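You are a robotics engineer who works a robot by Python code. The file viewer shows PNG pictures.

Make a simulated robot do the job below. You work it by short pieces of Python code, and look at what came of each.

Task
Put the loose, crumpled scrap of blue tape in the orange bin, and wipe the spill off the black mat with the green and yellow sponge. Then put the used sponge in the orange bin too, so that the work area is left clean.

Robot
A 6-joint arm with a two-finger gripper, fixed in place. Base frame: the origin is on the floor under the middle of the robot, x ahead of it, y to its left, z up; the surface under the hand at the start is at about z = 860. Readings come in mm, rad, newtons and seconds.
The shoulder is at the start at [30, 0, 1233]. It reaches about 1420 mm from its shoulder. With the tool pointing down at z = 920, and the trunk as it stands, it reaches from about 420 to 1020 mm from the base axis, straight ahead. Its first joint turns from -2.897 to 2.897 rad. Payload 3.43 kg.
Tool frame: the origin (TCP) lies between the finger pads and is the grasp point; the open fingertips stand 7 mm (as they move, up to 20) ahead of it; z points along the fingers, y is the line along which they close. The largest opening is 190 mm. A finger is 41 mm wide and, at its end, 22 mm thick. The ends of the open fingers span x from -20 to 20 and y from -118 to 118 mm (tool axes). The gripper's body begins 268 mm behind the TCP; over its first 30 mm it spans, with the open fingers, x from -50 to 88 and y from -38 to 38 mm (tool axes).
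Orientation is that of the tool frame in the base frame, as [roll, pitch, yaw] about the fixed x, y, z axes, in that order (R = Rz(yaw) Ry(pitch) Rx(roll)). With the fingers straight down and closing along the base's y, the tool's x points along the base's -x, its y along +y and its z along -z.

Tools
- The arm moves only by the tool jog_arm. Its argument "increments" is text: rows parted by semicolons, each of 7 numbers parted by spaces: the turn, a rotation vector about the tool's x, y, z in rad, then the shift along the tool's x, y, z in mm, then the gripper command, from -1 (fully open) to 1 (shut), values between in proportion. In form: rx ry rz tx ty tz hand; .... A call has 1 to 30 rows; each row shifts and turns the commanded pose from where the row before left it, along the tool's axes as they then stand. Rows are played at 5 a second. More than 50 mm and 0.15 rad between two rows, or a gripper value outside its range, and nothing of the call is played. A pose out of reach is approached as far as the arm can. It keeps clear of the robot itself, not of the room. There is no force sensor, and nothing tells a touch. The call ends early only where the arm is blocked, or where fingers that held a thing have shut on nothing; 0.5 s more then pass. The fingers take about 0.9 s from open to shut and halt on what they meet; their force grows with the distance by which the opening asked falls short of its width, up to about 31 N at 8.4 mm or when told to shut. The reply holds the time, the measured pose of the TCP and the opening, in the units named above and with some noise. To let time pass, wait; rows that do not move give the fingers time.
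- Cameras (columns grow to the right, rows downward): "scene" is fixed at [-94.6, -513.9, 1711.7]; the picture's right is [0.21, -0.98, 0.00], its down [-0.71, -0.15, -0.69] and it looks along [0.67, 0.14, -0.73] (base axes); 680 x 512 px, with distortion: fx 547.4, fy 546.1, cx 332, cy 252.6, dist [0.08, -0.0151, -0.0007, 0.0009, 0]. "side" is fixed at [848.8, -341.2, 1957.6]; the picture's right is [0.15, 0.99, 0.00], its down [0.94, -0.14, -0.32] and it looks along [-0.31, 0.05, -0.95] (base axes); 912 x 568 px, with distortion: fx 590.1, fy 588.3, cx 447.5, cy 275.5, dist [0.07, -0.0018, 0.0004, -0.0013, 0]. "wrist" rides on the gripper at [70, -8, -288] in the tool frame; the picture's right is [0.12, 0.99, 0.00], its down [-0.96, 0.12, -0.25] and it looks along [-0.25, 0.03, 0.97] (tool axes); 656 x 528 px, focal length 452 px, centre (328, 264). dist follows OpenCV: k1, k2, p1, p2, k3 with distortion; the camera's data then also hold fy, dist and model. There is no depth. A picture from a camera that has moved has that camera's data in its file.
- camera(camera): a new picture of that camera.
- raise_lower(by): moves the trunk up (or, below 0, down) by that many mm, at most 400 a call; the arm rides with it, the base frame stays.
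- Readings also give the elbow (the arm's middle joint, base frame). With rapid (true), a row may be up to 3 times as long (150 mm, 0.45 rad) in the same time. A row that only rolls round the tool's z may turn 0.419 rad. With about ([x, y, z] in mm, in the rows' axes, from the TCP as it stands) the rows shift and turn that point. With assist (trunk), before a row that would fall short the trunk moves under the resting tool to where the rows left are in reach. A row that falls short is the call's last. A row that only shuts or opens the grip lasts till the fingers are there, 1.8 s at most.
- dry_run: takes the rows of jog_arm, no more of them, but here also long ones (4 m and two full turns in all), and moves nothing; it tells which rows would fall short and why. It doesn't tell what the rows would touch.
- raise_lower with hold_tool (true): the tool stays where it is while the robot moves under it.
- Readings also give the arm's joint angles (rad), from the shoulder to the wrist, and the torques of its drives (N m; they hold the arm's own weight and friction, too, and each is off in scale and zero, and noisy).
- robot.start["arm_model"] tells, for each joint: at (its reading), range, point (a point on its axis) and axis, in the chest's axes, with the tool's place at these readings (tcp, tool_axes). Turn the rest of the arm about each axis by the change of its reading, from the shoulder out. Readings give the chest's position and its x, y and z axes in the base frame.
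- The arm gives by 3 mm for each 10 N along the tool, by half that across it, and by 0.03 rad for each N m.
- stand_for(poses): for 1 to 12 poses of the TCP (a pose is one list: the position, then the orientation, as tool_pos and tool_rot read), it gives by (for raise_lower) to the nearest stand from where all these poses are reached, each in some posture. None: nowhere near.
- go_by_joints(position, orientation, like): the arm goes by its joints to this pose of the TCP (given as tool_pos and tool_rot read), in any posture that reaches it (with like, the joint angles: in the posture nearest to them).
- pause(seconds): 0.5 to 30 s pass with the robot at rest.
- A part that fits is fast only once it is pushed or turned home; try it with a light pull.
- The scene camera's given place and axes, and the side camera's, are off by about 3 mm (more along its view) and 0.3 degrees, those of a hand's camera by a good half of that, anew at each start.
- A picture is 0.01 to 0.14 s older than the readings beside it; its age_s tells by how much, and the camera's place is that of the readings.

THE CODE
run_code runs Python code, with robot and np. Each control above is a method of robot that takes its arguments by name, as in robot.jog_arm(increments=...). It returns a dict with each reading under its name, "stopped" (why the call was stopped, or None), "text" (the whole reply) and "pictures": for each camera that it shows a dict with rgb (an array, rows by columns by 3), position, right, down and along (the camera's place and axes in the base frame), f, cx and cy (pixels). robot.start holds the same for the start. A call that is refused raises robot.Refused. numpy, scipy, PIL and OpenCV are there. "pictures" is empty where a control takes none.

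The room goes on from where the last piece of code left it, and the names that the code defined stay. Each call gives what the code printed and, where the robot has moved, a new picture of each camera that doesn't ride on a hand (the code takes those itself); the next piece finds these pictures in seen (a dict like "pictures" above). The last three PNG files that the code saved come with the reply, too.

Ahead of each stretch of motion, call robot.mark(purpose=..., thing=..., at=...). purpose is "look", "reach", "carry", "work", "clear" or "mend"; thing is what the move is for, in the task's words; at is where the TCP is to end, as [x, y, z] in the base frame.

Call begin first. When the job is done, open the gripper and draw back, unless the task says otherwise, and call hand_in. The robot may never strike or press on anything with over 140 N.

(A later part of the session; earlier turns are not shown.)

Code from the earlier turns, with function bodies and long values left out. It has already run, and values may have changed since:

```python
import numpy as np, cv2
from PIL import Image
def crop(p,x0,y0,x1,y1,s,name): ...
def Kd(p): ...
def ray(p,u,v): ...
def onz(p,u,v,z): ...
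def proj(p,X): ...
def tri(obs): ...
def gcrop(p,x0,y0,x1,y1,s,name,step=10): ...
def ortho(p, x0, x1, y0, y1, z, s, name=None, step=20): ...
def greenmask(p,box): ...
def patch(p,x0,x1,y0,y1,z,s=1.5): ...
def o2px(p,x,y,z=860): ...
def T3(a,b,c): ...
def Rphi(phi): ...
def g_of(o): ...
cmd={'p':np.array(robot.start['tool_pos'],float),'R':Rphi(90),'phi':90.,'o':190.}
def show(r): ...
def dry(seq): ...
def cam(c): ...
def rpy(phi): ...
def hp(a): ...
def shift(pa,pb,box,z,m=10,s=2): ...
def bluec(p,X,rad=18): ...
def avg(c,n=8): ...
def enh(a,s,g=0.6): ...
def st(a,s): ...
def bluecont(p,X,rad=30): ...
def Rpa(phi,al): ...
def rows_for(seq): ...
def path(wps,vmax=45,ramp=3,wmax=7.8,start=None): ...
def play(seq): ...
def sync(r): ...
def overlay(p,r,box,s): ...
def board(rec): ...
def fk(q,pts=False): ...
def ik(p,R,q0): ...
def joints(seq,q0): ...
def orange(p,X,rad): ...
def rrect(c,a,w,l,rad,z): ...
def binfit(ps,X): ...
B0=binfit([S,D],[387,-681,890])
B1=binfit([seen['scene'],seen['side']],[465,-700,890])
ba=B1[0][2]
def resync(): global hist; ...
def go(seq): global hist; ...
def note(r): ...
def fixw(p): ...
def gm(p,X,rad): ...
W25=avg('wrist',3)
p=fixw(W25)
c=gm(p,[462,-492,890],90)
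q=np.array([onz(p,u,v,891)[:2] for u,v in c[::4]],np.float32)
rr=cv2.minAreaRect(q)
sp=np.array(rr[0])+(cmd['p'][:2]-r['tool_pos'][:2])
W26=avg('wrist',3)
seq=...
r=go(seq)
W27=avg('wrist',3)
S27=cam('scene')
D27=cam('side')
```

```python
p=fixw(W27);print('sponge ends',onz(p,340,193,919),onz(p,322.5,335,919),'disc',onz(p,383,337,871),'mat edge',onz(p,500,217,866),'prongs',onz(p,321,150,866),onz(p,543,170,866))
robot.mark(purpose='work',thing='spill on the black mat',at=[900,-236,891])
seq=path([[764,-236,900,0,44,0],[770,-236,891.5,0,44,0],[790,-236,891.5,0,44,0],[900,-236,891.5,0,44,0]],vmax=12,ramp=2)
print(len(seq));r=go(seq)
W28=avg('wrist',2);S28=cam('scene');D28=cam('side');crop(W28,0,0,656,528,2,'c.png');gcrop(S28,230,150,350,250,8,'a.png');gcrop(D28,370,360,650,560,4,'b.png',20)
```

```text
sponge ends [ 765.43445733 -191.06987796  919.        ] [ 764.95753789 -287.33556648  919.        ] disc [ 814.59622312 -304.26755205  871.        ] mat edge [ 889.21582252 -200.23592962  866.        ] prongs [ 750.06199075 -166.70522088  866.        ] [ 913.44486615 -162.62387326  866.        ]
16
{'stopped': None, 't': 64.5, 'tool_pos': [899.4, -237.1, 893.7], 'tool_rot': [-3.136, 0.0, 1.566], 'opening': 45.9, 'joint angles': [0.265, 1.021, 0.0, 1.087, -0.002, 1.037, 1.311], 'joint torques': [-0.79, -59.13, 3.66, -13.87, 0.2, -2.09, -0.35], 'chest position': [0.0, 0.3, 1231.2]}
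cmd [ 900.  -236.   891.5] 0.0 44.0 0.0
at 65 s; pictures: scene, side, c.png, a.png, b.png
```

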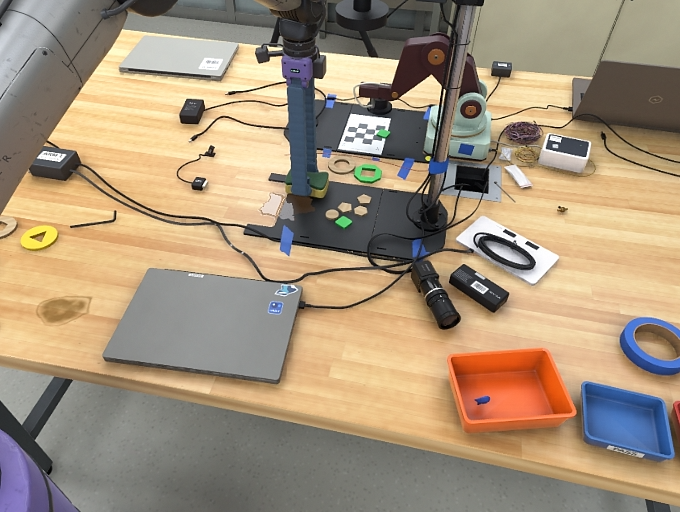

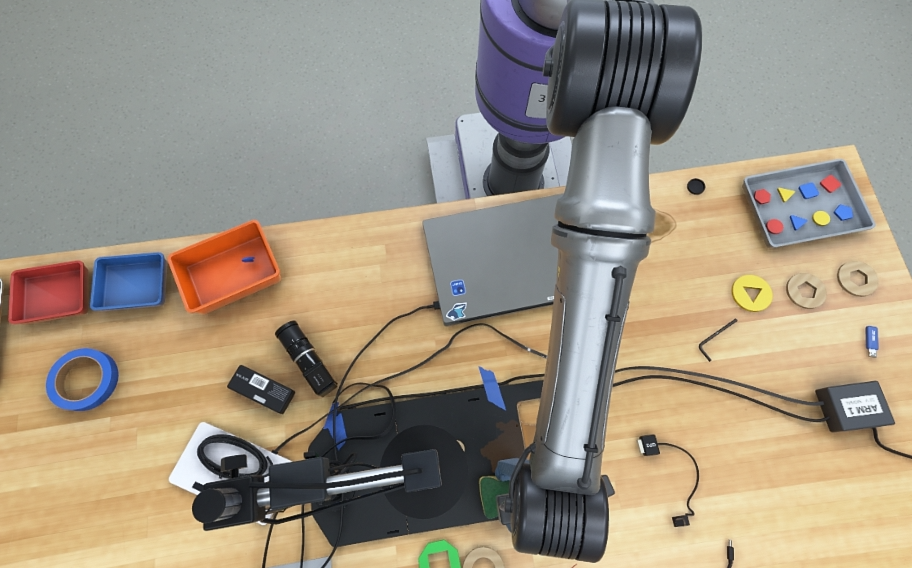

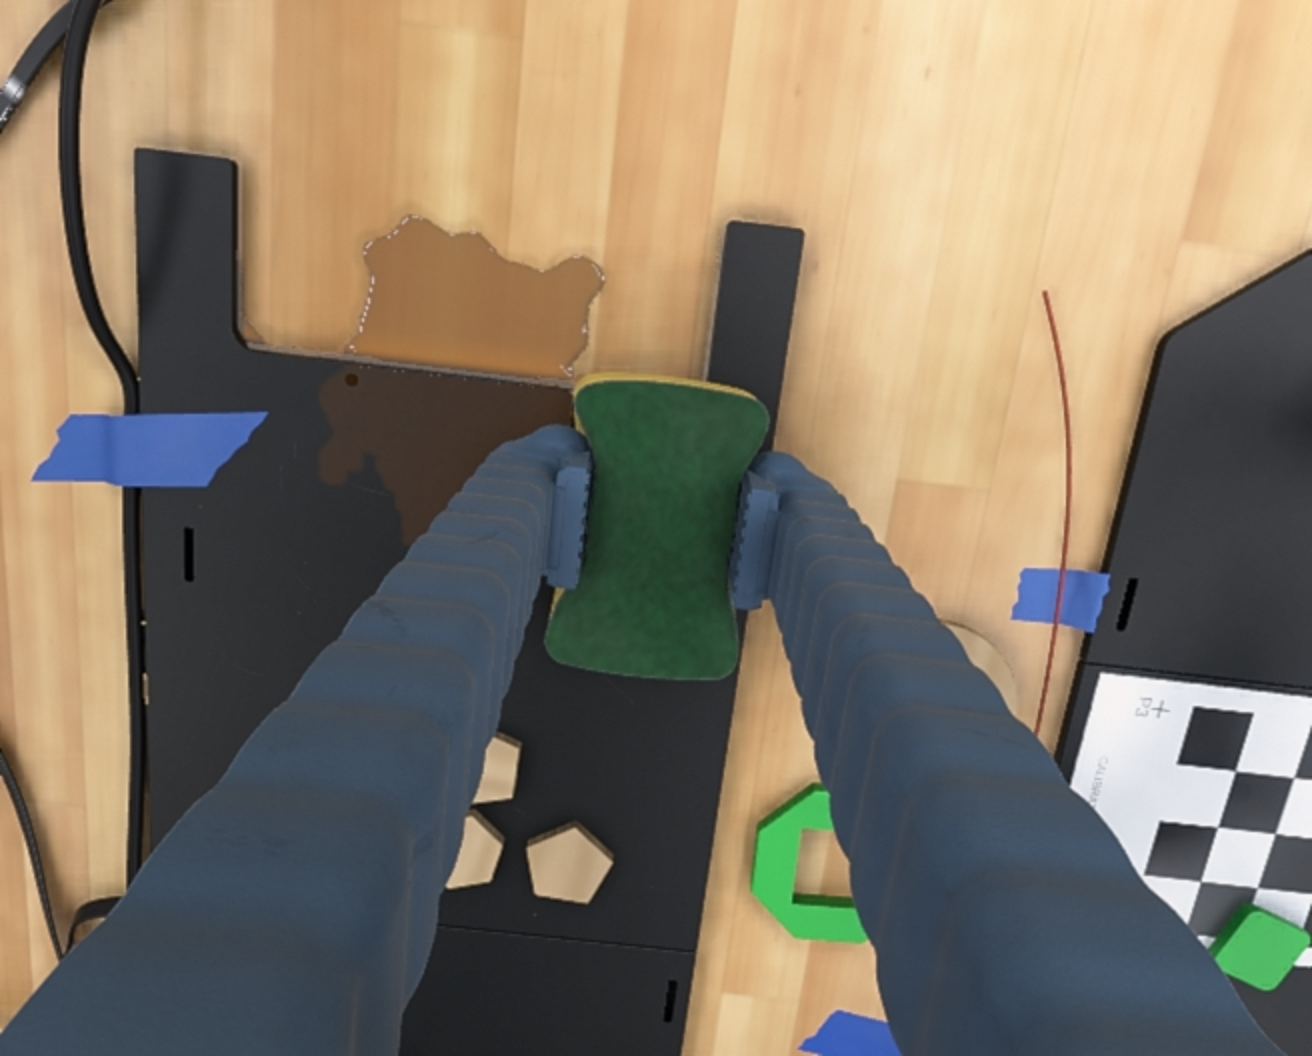

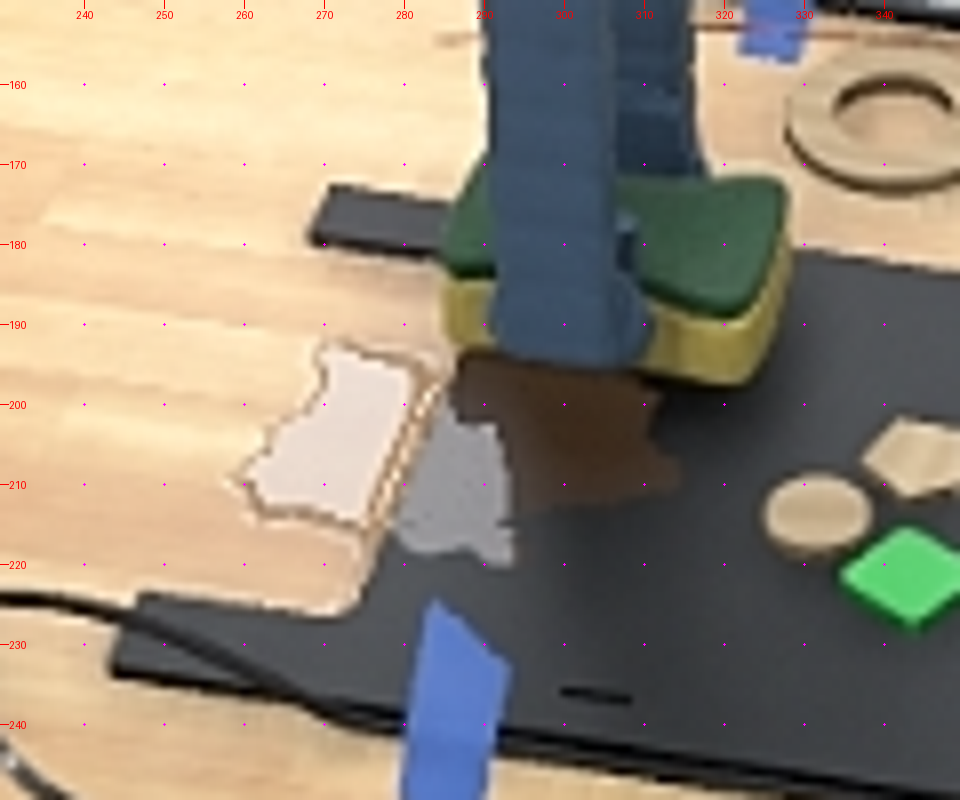

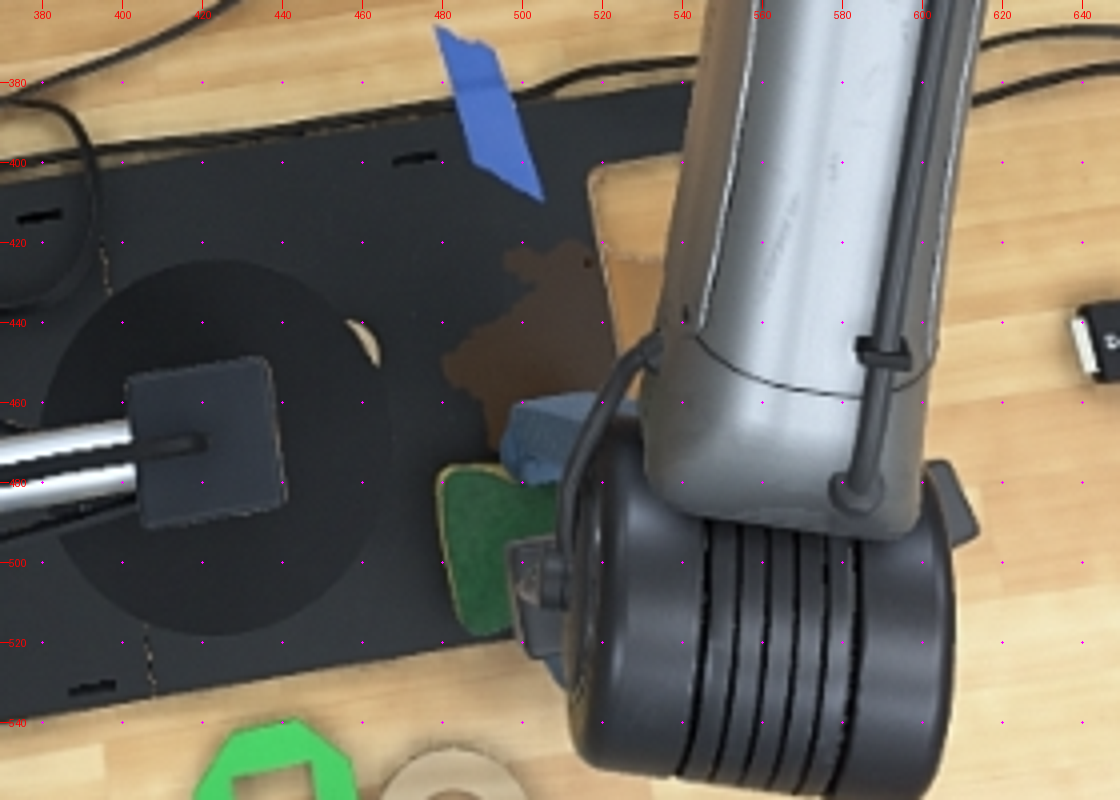

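```python
def strokes(pts,step=14):
    cur=np.array([*cmd['p'],cmd['phi'],cmd['o'],cmd['al']]);out=[]
    for q in pts:
        q=np.array(list(q)+[cmd['phi'],cmd['o'],0][len(q)-3:],float);n=max(2,int(round(np.linalg.norm(q[:3]-cur[:3])/step)))
        for i in range(1,n+1):
            t=i/n;s=0.5*t+0.5*(1-np.cos(np.pi*t))/2;out.append(cur+(q-cur)*s)
        cur=q
    return out
robot.mark(purpose='work',thing='spill on the black mat',at=[905,-240,891])
seq=strokes([[758,-240,891],[905,-240,890.5]],12);print(len(seq));r=go(seq)
W29=avg('wrist',2);S29=cam('scene');D29=cam('side');crop(W29,0,0,656,528,2,'c.png');gcrop(S29,230,150,350,250,8,'a.png');gcrop(D29,370,360,650,560,4,'b.png',20)
```

```text
24
{'stopped': None, 't': 69.6, 'tool_pos': [904.5, -239.4, 892.7], 'tool_rot': [-3.134, 0.0, 1.567], 'opening': 45.9, 'joint angles': [0.269, 1.035, 0.0, 1.058, -0.002, 1.056, 1.309], 'joint torques': [-0.45, -58.68, 3.52, -13.42, 0.21, -2.5, -0.34], 'chest position': [0.3, 0.3, 1231.2]}
cmd [ 905.  -240.   890.5] 0.0 44.0 0.0
at 70 s; pictures: scene, side, c.png, a.png, b.png
```

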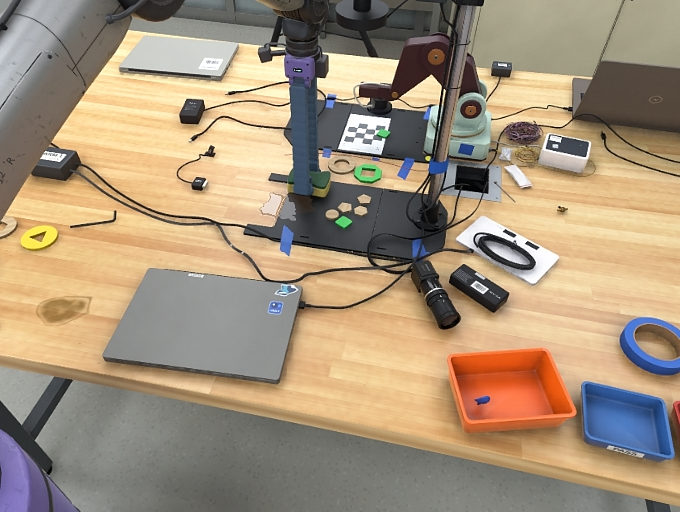

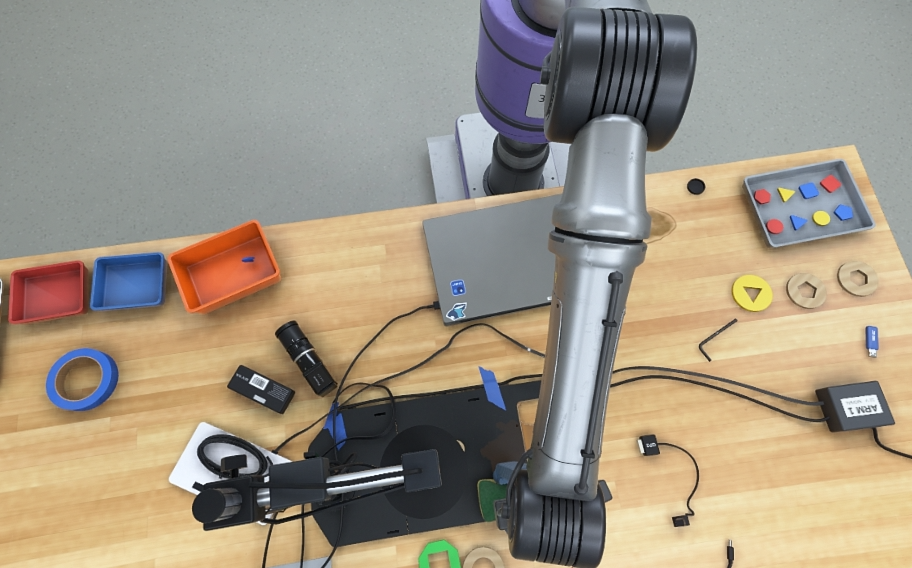

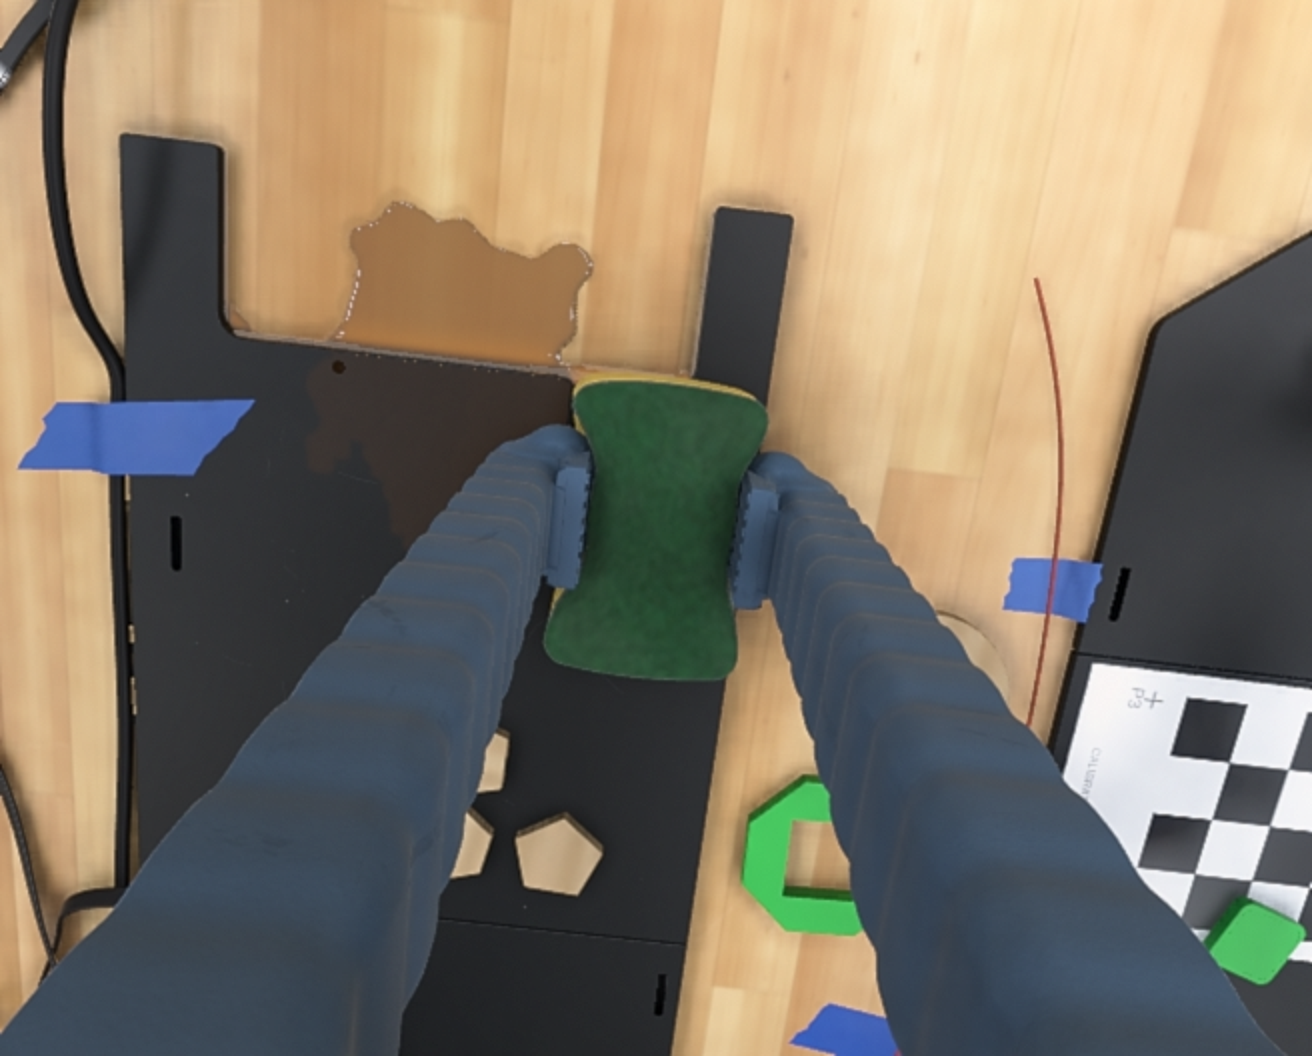

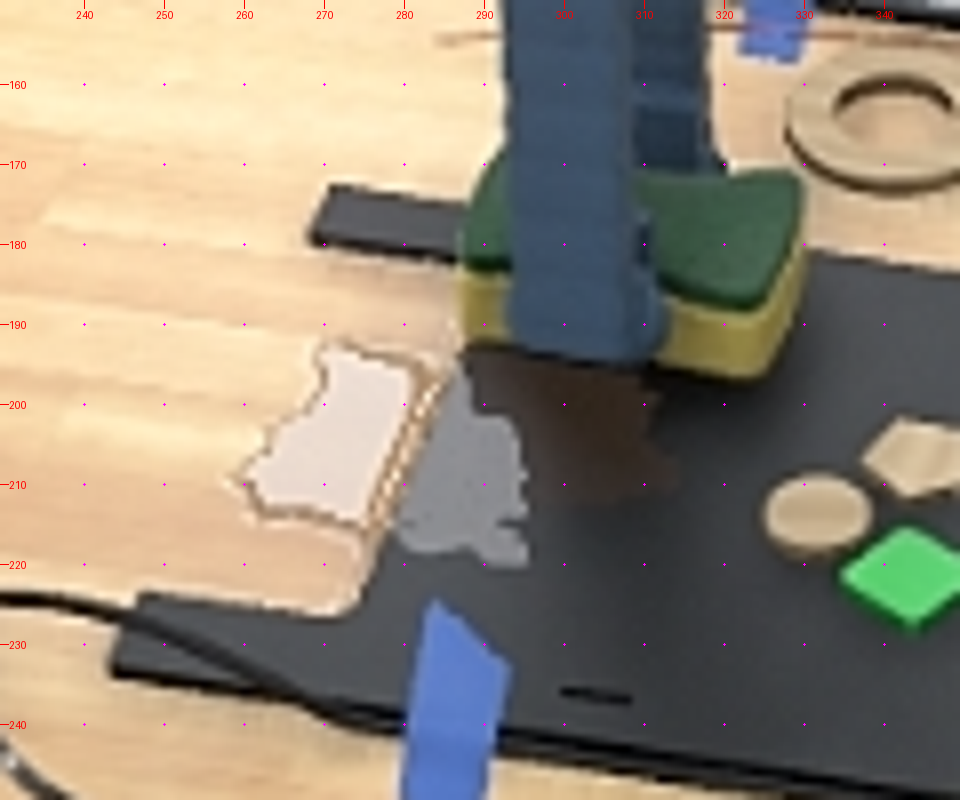

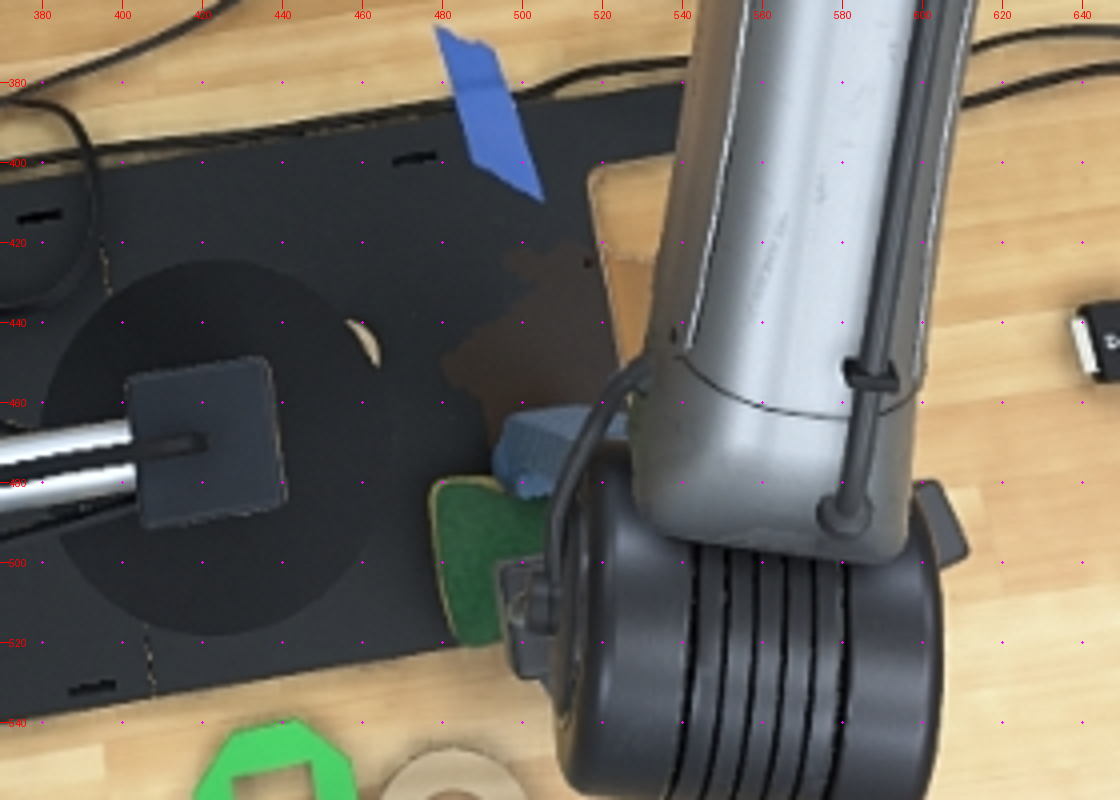

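```python
def tint(p):
    p=fixw(p)
    f=lambda *b:((patch(p,*b,866,1)/255.)**2.2).reshape(-1,3).mean(0)
    a=f(800,835,-228,-210);b=f(755,768,-215,-205);return (a/b).round(3),(a*1000).round(1)
print(tint(W28),tint(W29))
robot.mark(purpose='work',thing='spill on the black mat',at=[905,-239,890])
seq=strokes([[758,-239,889.5],[905,-239,889]],13);print(len(seq));r=go(seq)
W30=avg('wrist',2);S30=cam('scene');D30=cam('side');crop(W30,0,0,656,528,2,'c.png');gcrop(S30,230,150,350,250,8,'a.png');print(tint(W30))
```

```text
(array([1.905, 1.084, 0.658]), array([50.1, 30.5, 20.9])) (array([1.318, 0.908, 0.696]), array([36.8, 27.3, 23.3]))
22
{'stopped': None, 't': 74.5, 'tool_pos': [903.8, -240.8, 891.4], 'tool_rot': [-3.135, 0.001, 1.566], 'opening': 45.9, 'joint angles': [0.267, 1.033, 0.0, 1.065, -0.002, 1.049, 1.309], 'joint torques': [-0.8, -57.69, 4.21, -13.07, 0.07, -2.38, -0.27], 'chest position': [0.5, -1.0, 1231.0]}
cmd [ 905. -239.  889.] 0.0 44.0 0.0
(array([1.074, 0.843, 0.717]), array([28.3, 23.9, 22.7]))
at 74 s; pictures: scene, side, c.png, a.png
```

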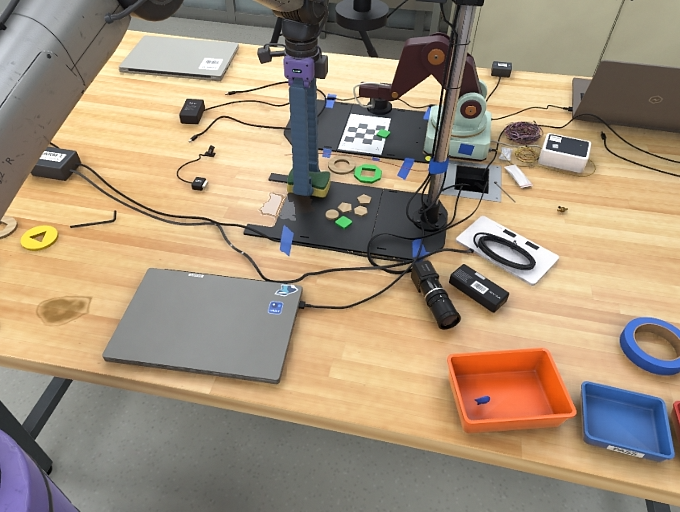

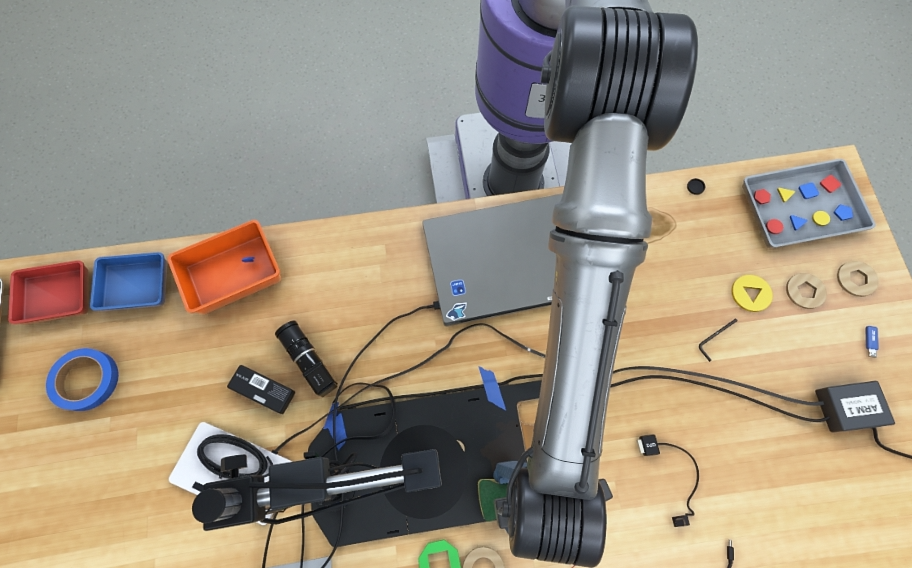

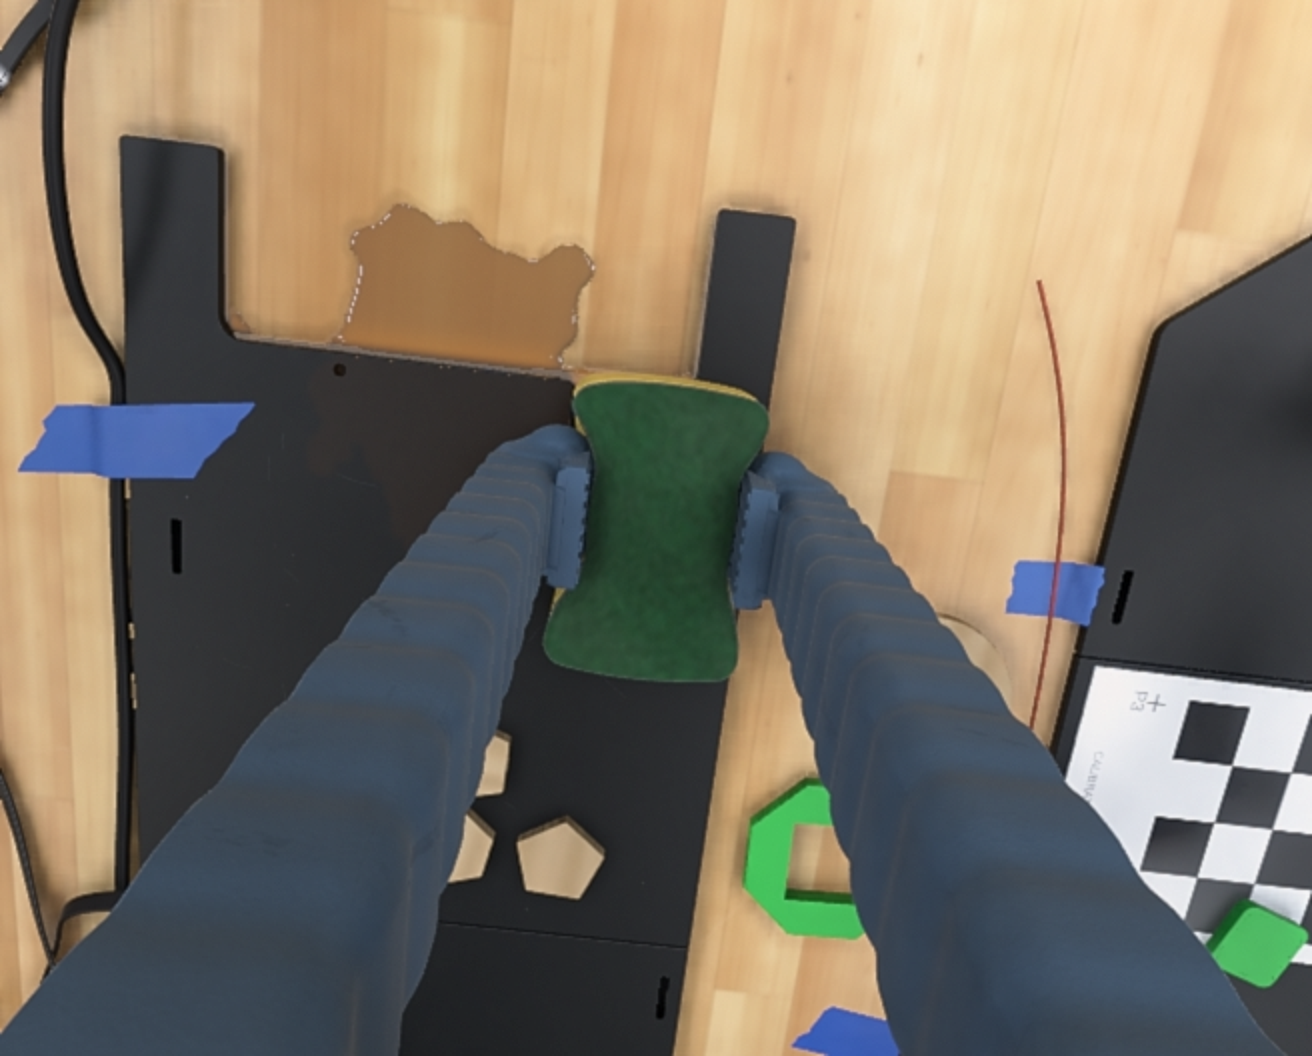

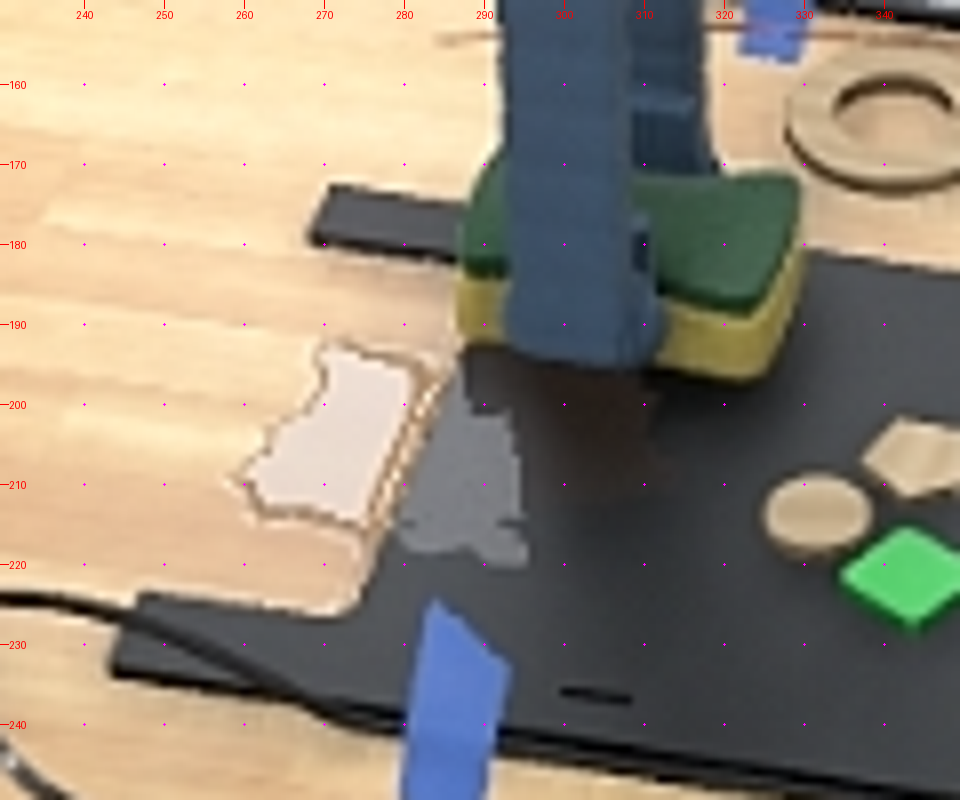

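```python
robot.mark(purpose='work',thing='spill at the edge of the black mat',at=[861,-150,885])
seq=path([[897,-222,903,0,44,0],[868,-160,905,0,44,0],[860,-143,895,0,44,0],[860,-144,884,0,44,0]],vmax=20,ramp=2)
r=go(seq)
seq=strokes([[859,-150,883.5],[800,-150,883.5],[861,-150,883.5],[800,-150,883.5],[803,-95,883.5]],11);print(len(seq));r=go(seq)
W31=avg('wrist',2);S31=cam('scene');D31=cam('side');crop(W31,0,0,656,528,2,'c.png');gcrop(S31,210,150,350,250,8,'a.png');gcrop(D31,370,360,650,560,4,'b.png',20)
```

```text
{'stopped': None, 't': 76.5, 'tool_pos': [860.7, -145.0, 885.8], 'tool_rot': [-3.139, -0.004, 1.57], 'opening': 45.9, 'joint angles': [0.175, 0.923, 0.0, 1.332, 0.005, 0.888, 1.393], 'joint torques': [0.76, -52.84, 3.7, -10.63, -0.01, -0.91, -0.23], 'chest position': [1.6, 0.5, 1231.5]}
cmd [ 860. -144.  884.] 0.0 44.0 0.0
24
{'stopped': None, 't': 81.6, 'tool_pos': [803.6, -97.4, 887.1], 'tool_rot': [-3.139, 0.002, 1.57], 'opening': 45.9, 'joint angles': [0.126, 0.829, 0.0, 1.555, 0.0, 0.759, 1.445], 'joint torques': [-1.46, -49.24, 3.58, -10.16, 0.92, -0.69, -0.28], 'chest position': [1.4, 0.6, 1231.4]}
cmd [803.  -95.  883.5] 0.0 44.0 0.0
at 82 s; pictures: scene, side, c.png, a.png, b.png
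```

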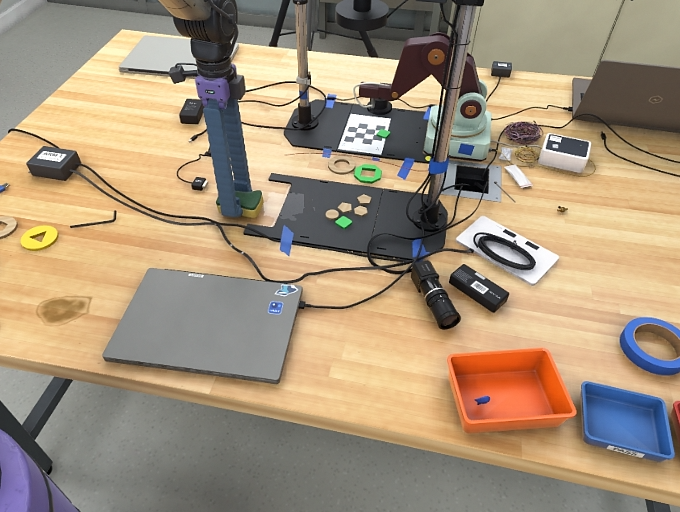

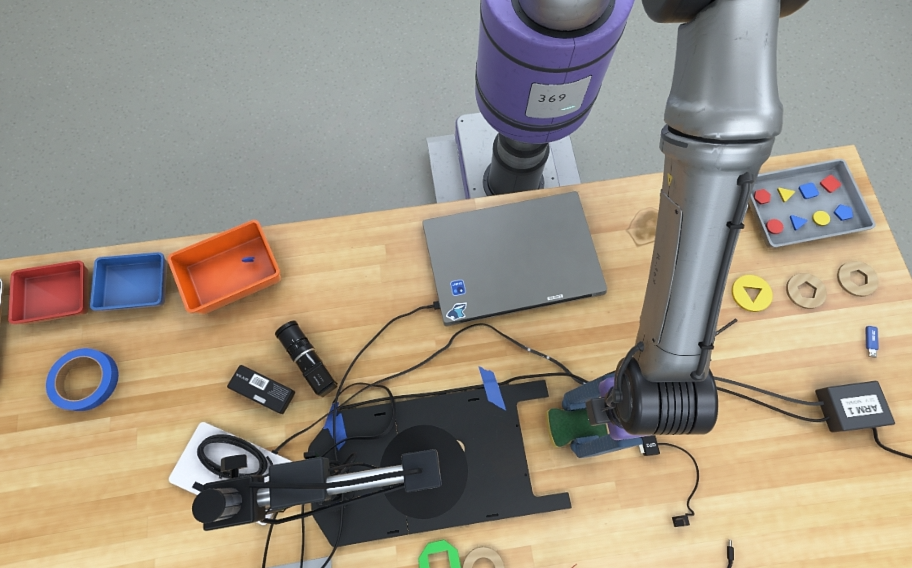

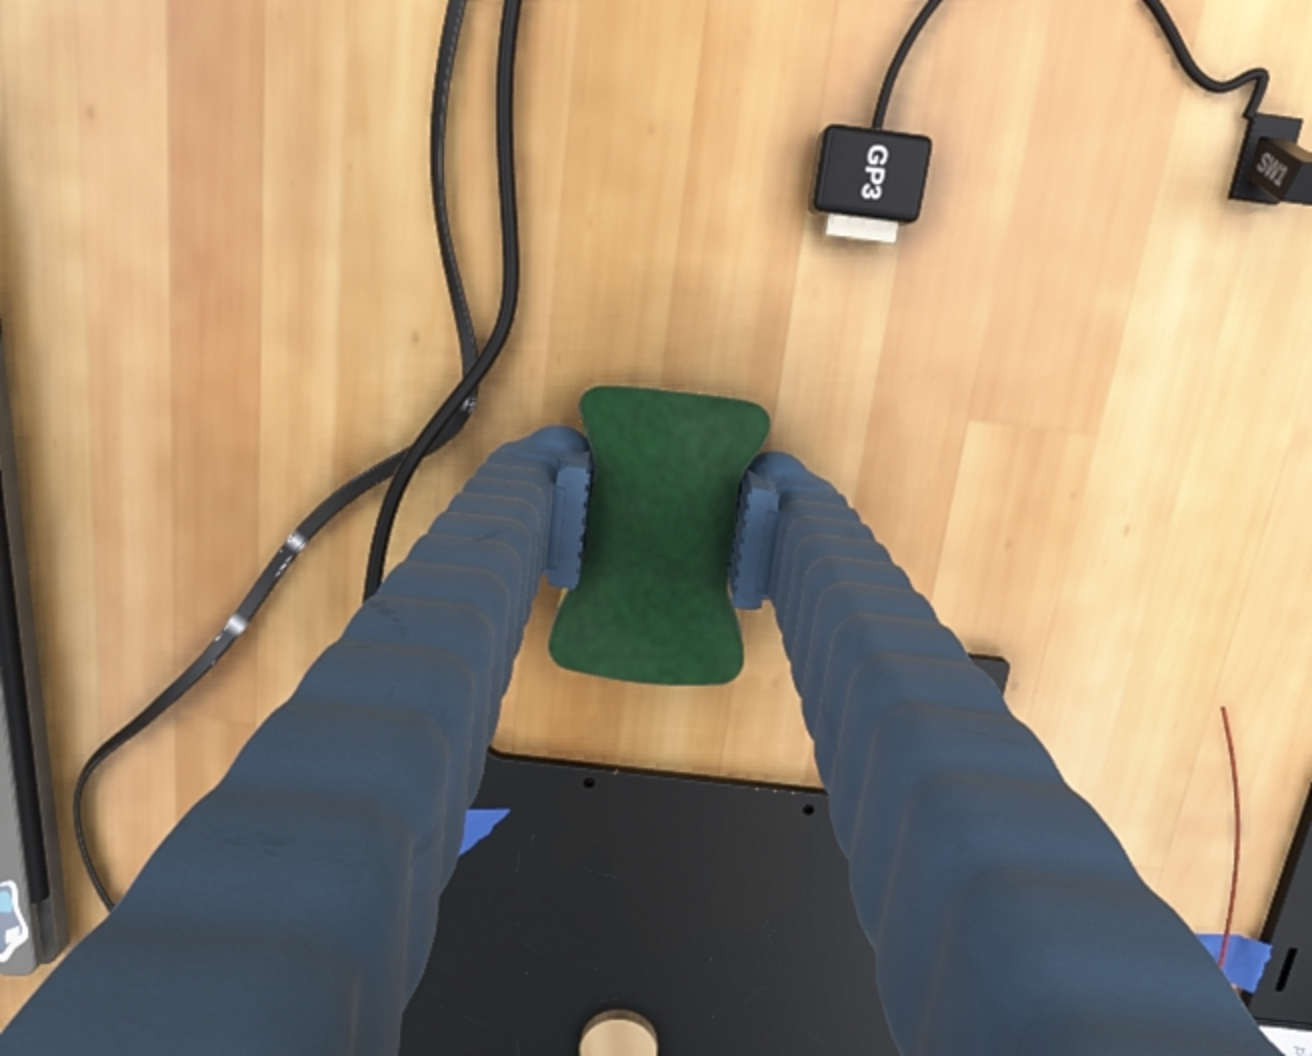

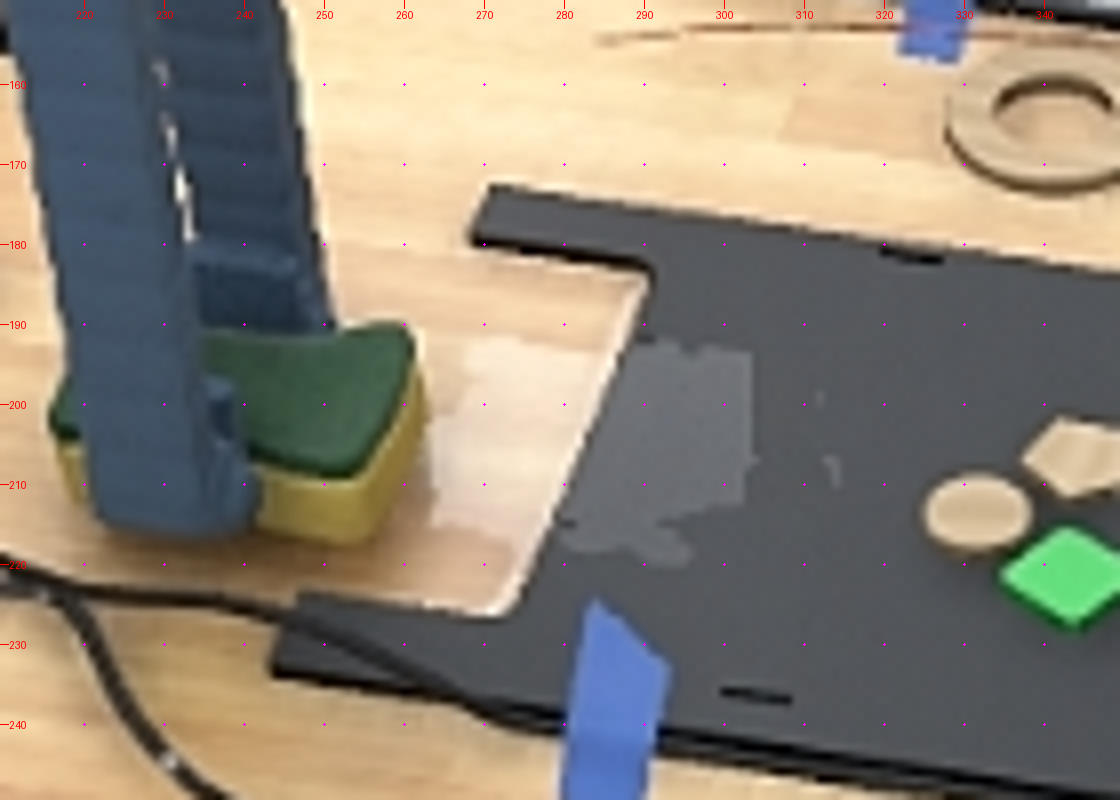

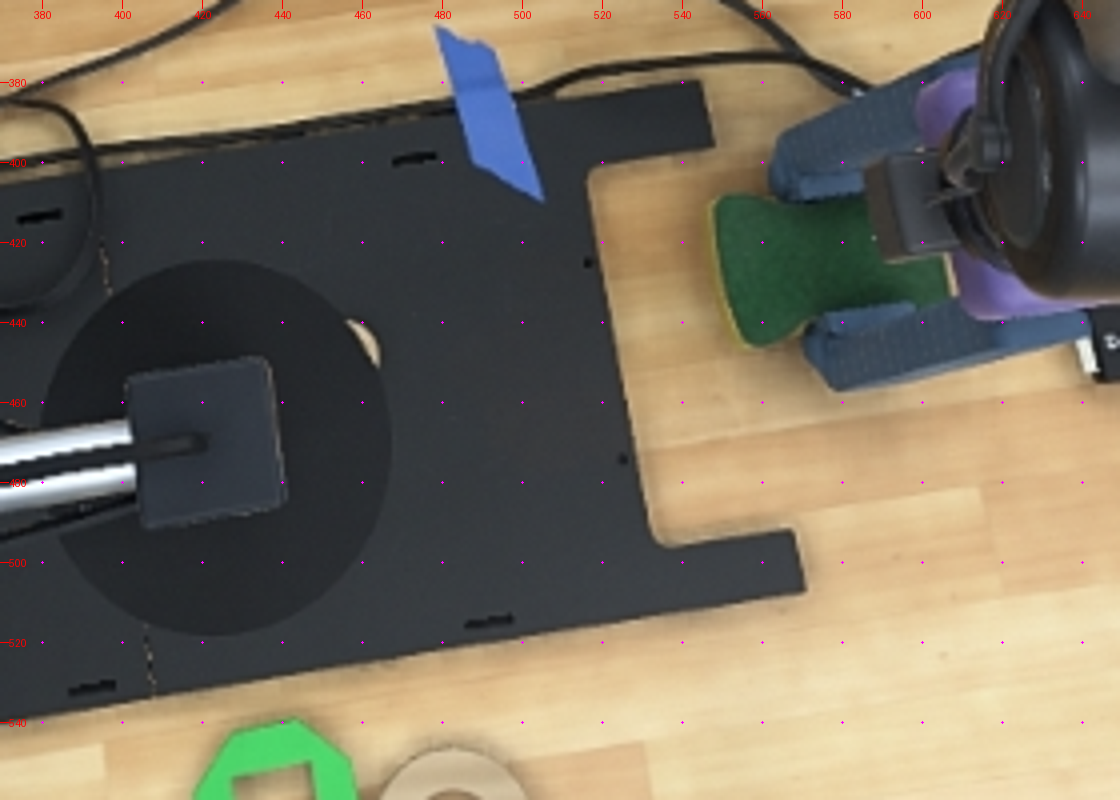

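```python
D32=avg('side',6);W32=avg('wrist',6);S32=avg('scene',6)
im=Image.new('RGB',(1500,1100))
for i,p in enumerate([D32,fixw(W32),S32]):
    a=patch(p,720,940,-320,-120,[860,865,860][i],2.5).astype(float)
    im.paste(Image.fromarray(a.astype(np.uint8)),(500*i,0))
    m=np.median(a[20:60,60:150].reshape(-1,3),0) if i!=1 else np.median(a[200:300,60:90].reshape(-1,3),0)
    w=np.median(a[200:380,330:400].reshape(-1,3),0)
    dark=(a.sum(2)<400)[...,None]
    b=np.where(dark,(a-m)*9+110,(a-w)*3+140)
    im.paste(Image.fromarray(np.clip(b,0,255).astype(np.uint8)),(500*i,550))
im.save('a.png');crop(W32,230,330,440,450,6,'b.png')
```

```text
at 82 s; pictures: a.png, b.png
```

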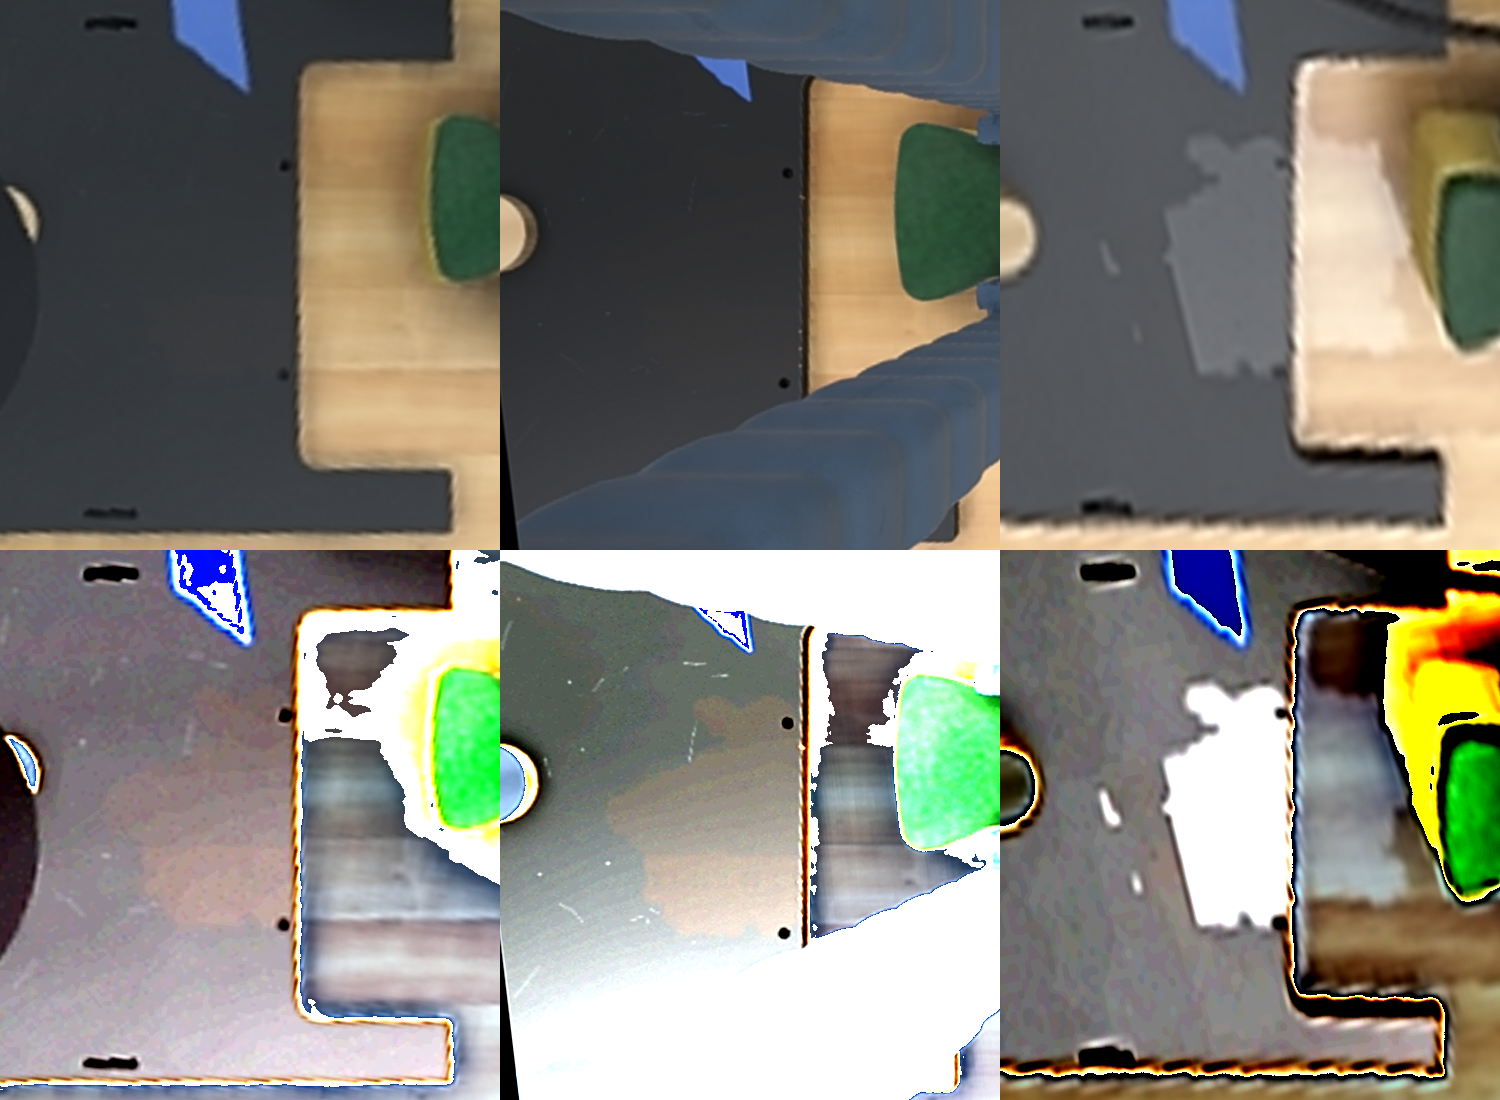

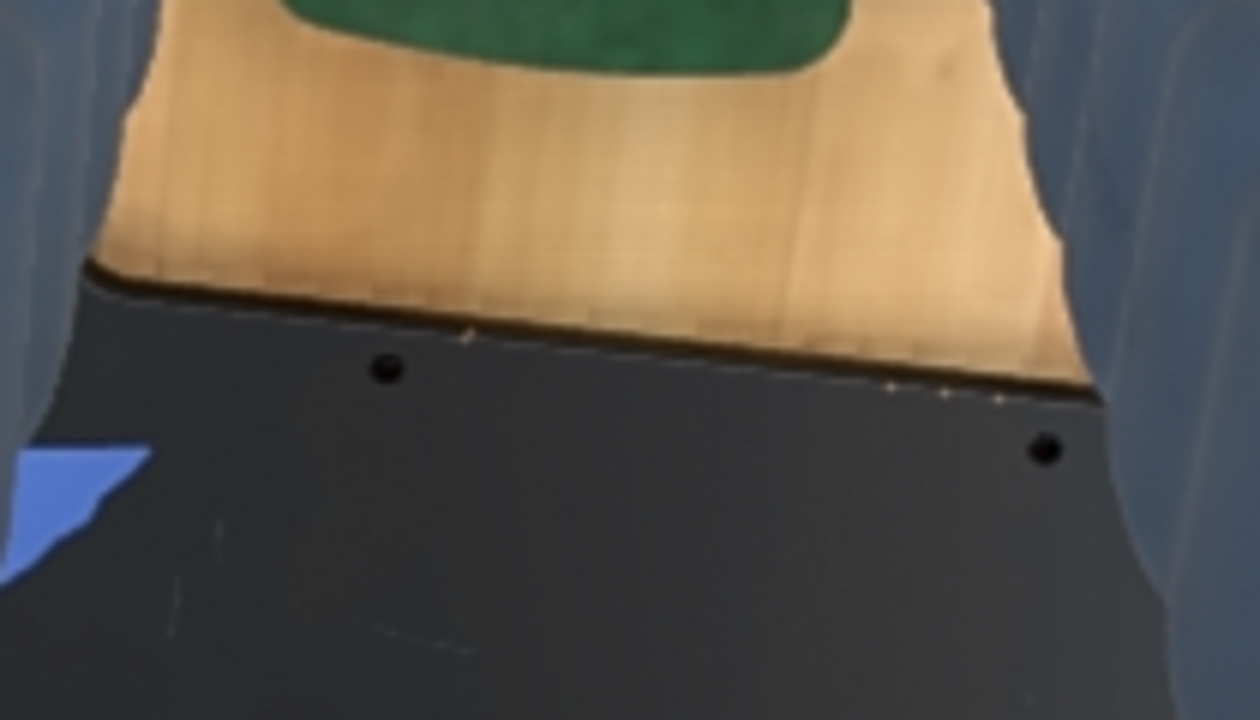

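```python
B3=binfit([S32,D32],[421,-698,890]);print(B3,B3[0][:2]-B0[0][:2],B3[0][:2]-B1[0][:2])
bc=B3[0][:2]+[3.5,2];ba=B3[0][2]
ax=np.array([np.cos(np.radians(ba)),np.sin(np.radians(ba))]);ay=np.array([-ax[1],ax[0]])
X,e=tri([(S32,*bluec(S32,[402,-664,876],14)),(D32,*bluec(D32,[402,-664,876],14))]);print(X,e,'in bin axes',(X[:2]-B3[0][:2])@ax,(X[:2]-B3[0][:2])@ay)
tp=bc-24*ay+4*ax;print(tp)
seq=path([[797,-103,925,-2,44,0],[620,-385,990,-37,44,0],[tp[0]+24,tp[1]+45,980,ba-87,44,0],[tp[0],tp[1],962,ba-90,44,0]],vmax=42,ramp=3)
dry(seq)
robot.mark(purpose='carry',thing='used sponge',at=[float(tp[0]),float(tp[1]),895])
r=go(seq)
W33=avg('wrist',3);crop(W33,0,0,656,528,2,'c.png')
```

```text
(array([ 419. , -699.3,   17.4,  124.7,  175.1,  909.3,   20.3]), 0.33) [ 32.1 -18.4] [-40.5  -0.5]
[ 400.9 -665.8  880.4] [0.5, 0.5] in bin axes -7.253883405565731 37.37968934513045
[ 433.49394033 -719.00560472]
22 every row is in reach
{'stopped': None, 't': 87.3, 'tool_pos': [432.8, -719.5, 963.0], 'tool_rot': [3.139, 0.003, 0.307], 'opening': 45.4, 'joint angles': [1.059, 0.817, 0.0, 1.368, -0.002, 0.953, 1.775], 'joint torques': [-0.15, -55.97, 4.35, -13.74, -0.39, -0.98, -0.2], 'chest position': [1.3, 0.4, 1231.4]}
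cmd [ 433.5 -719.   962. ] -72.59999999999998 44.0 0.0
at 87 s; pictures: scene, side, c.png
```

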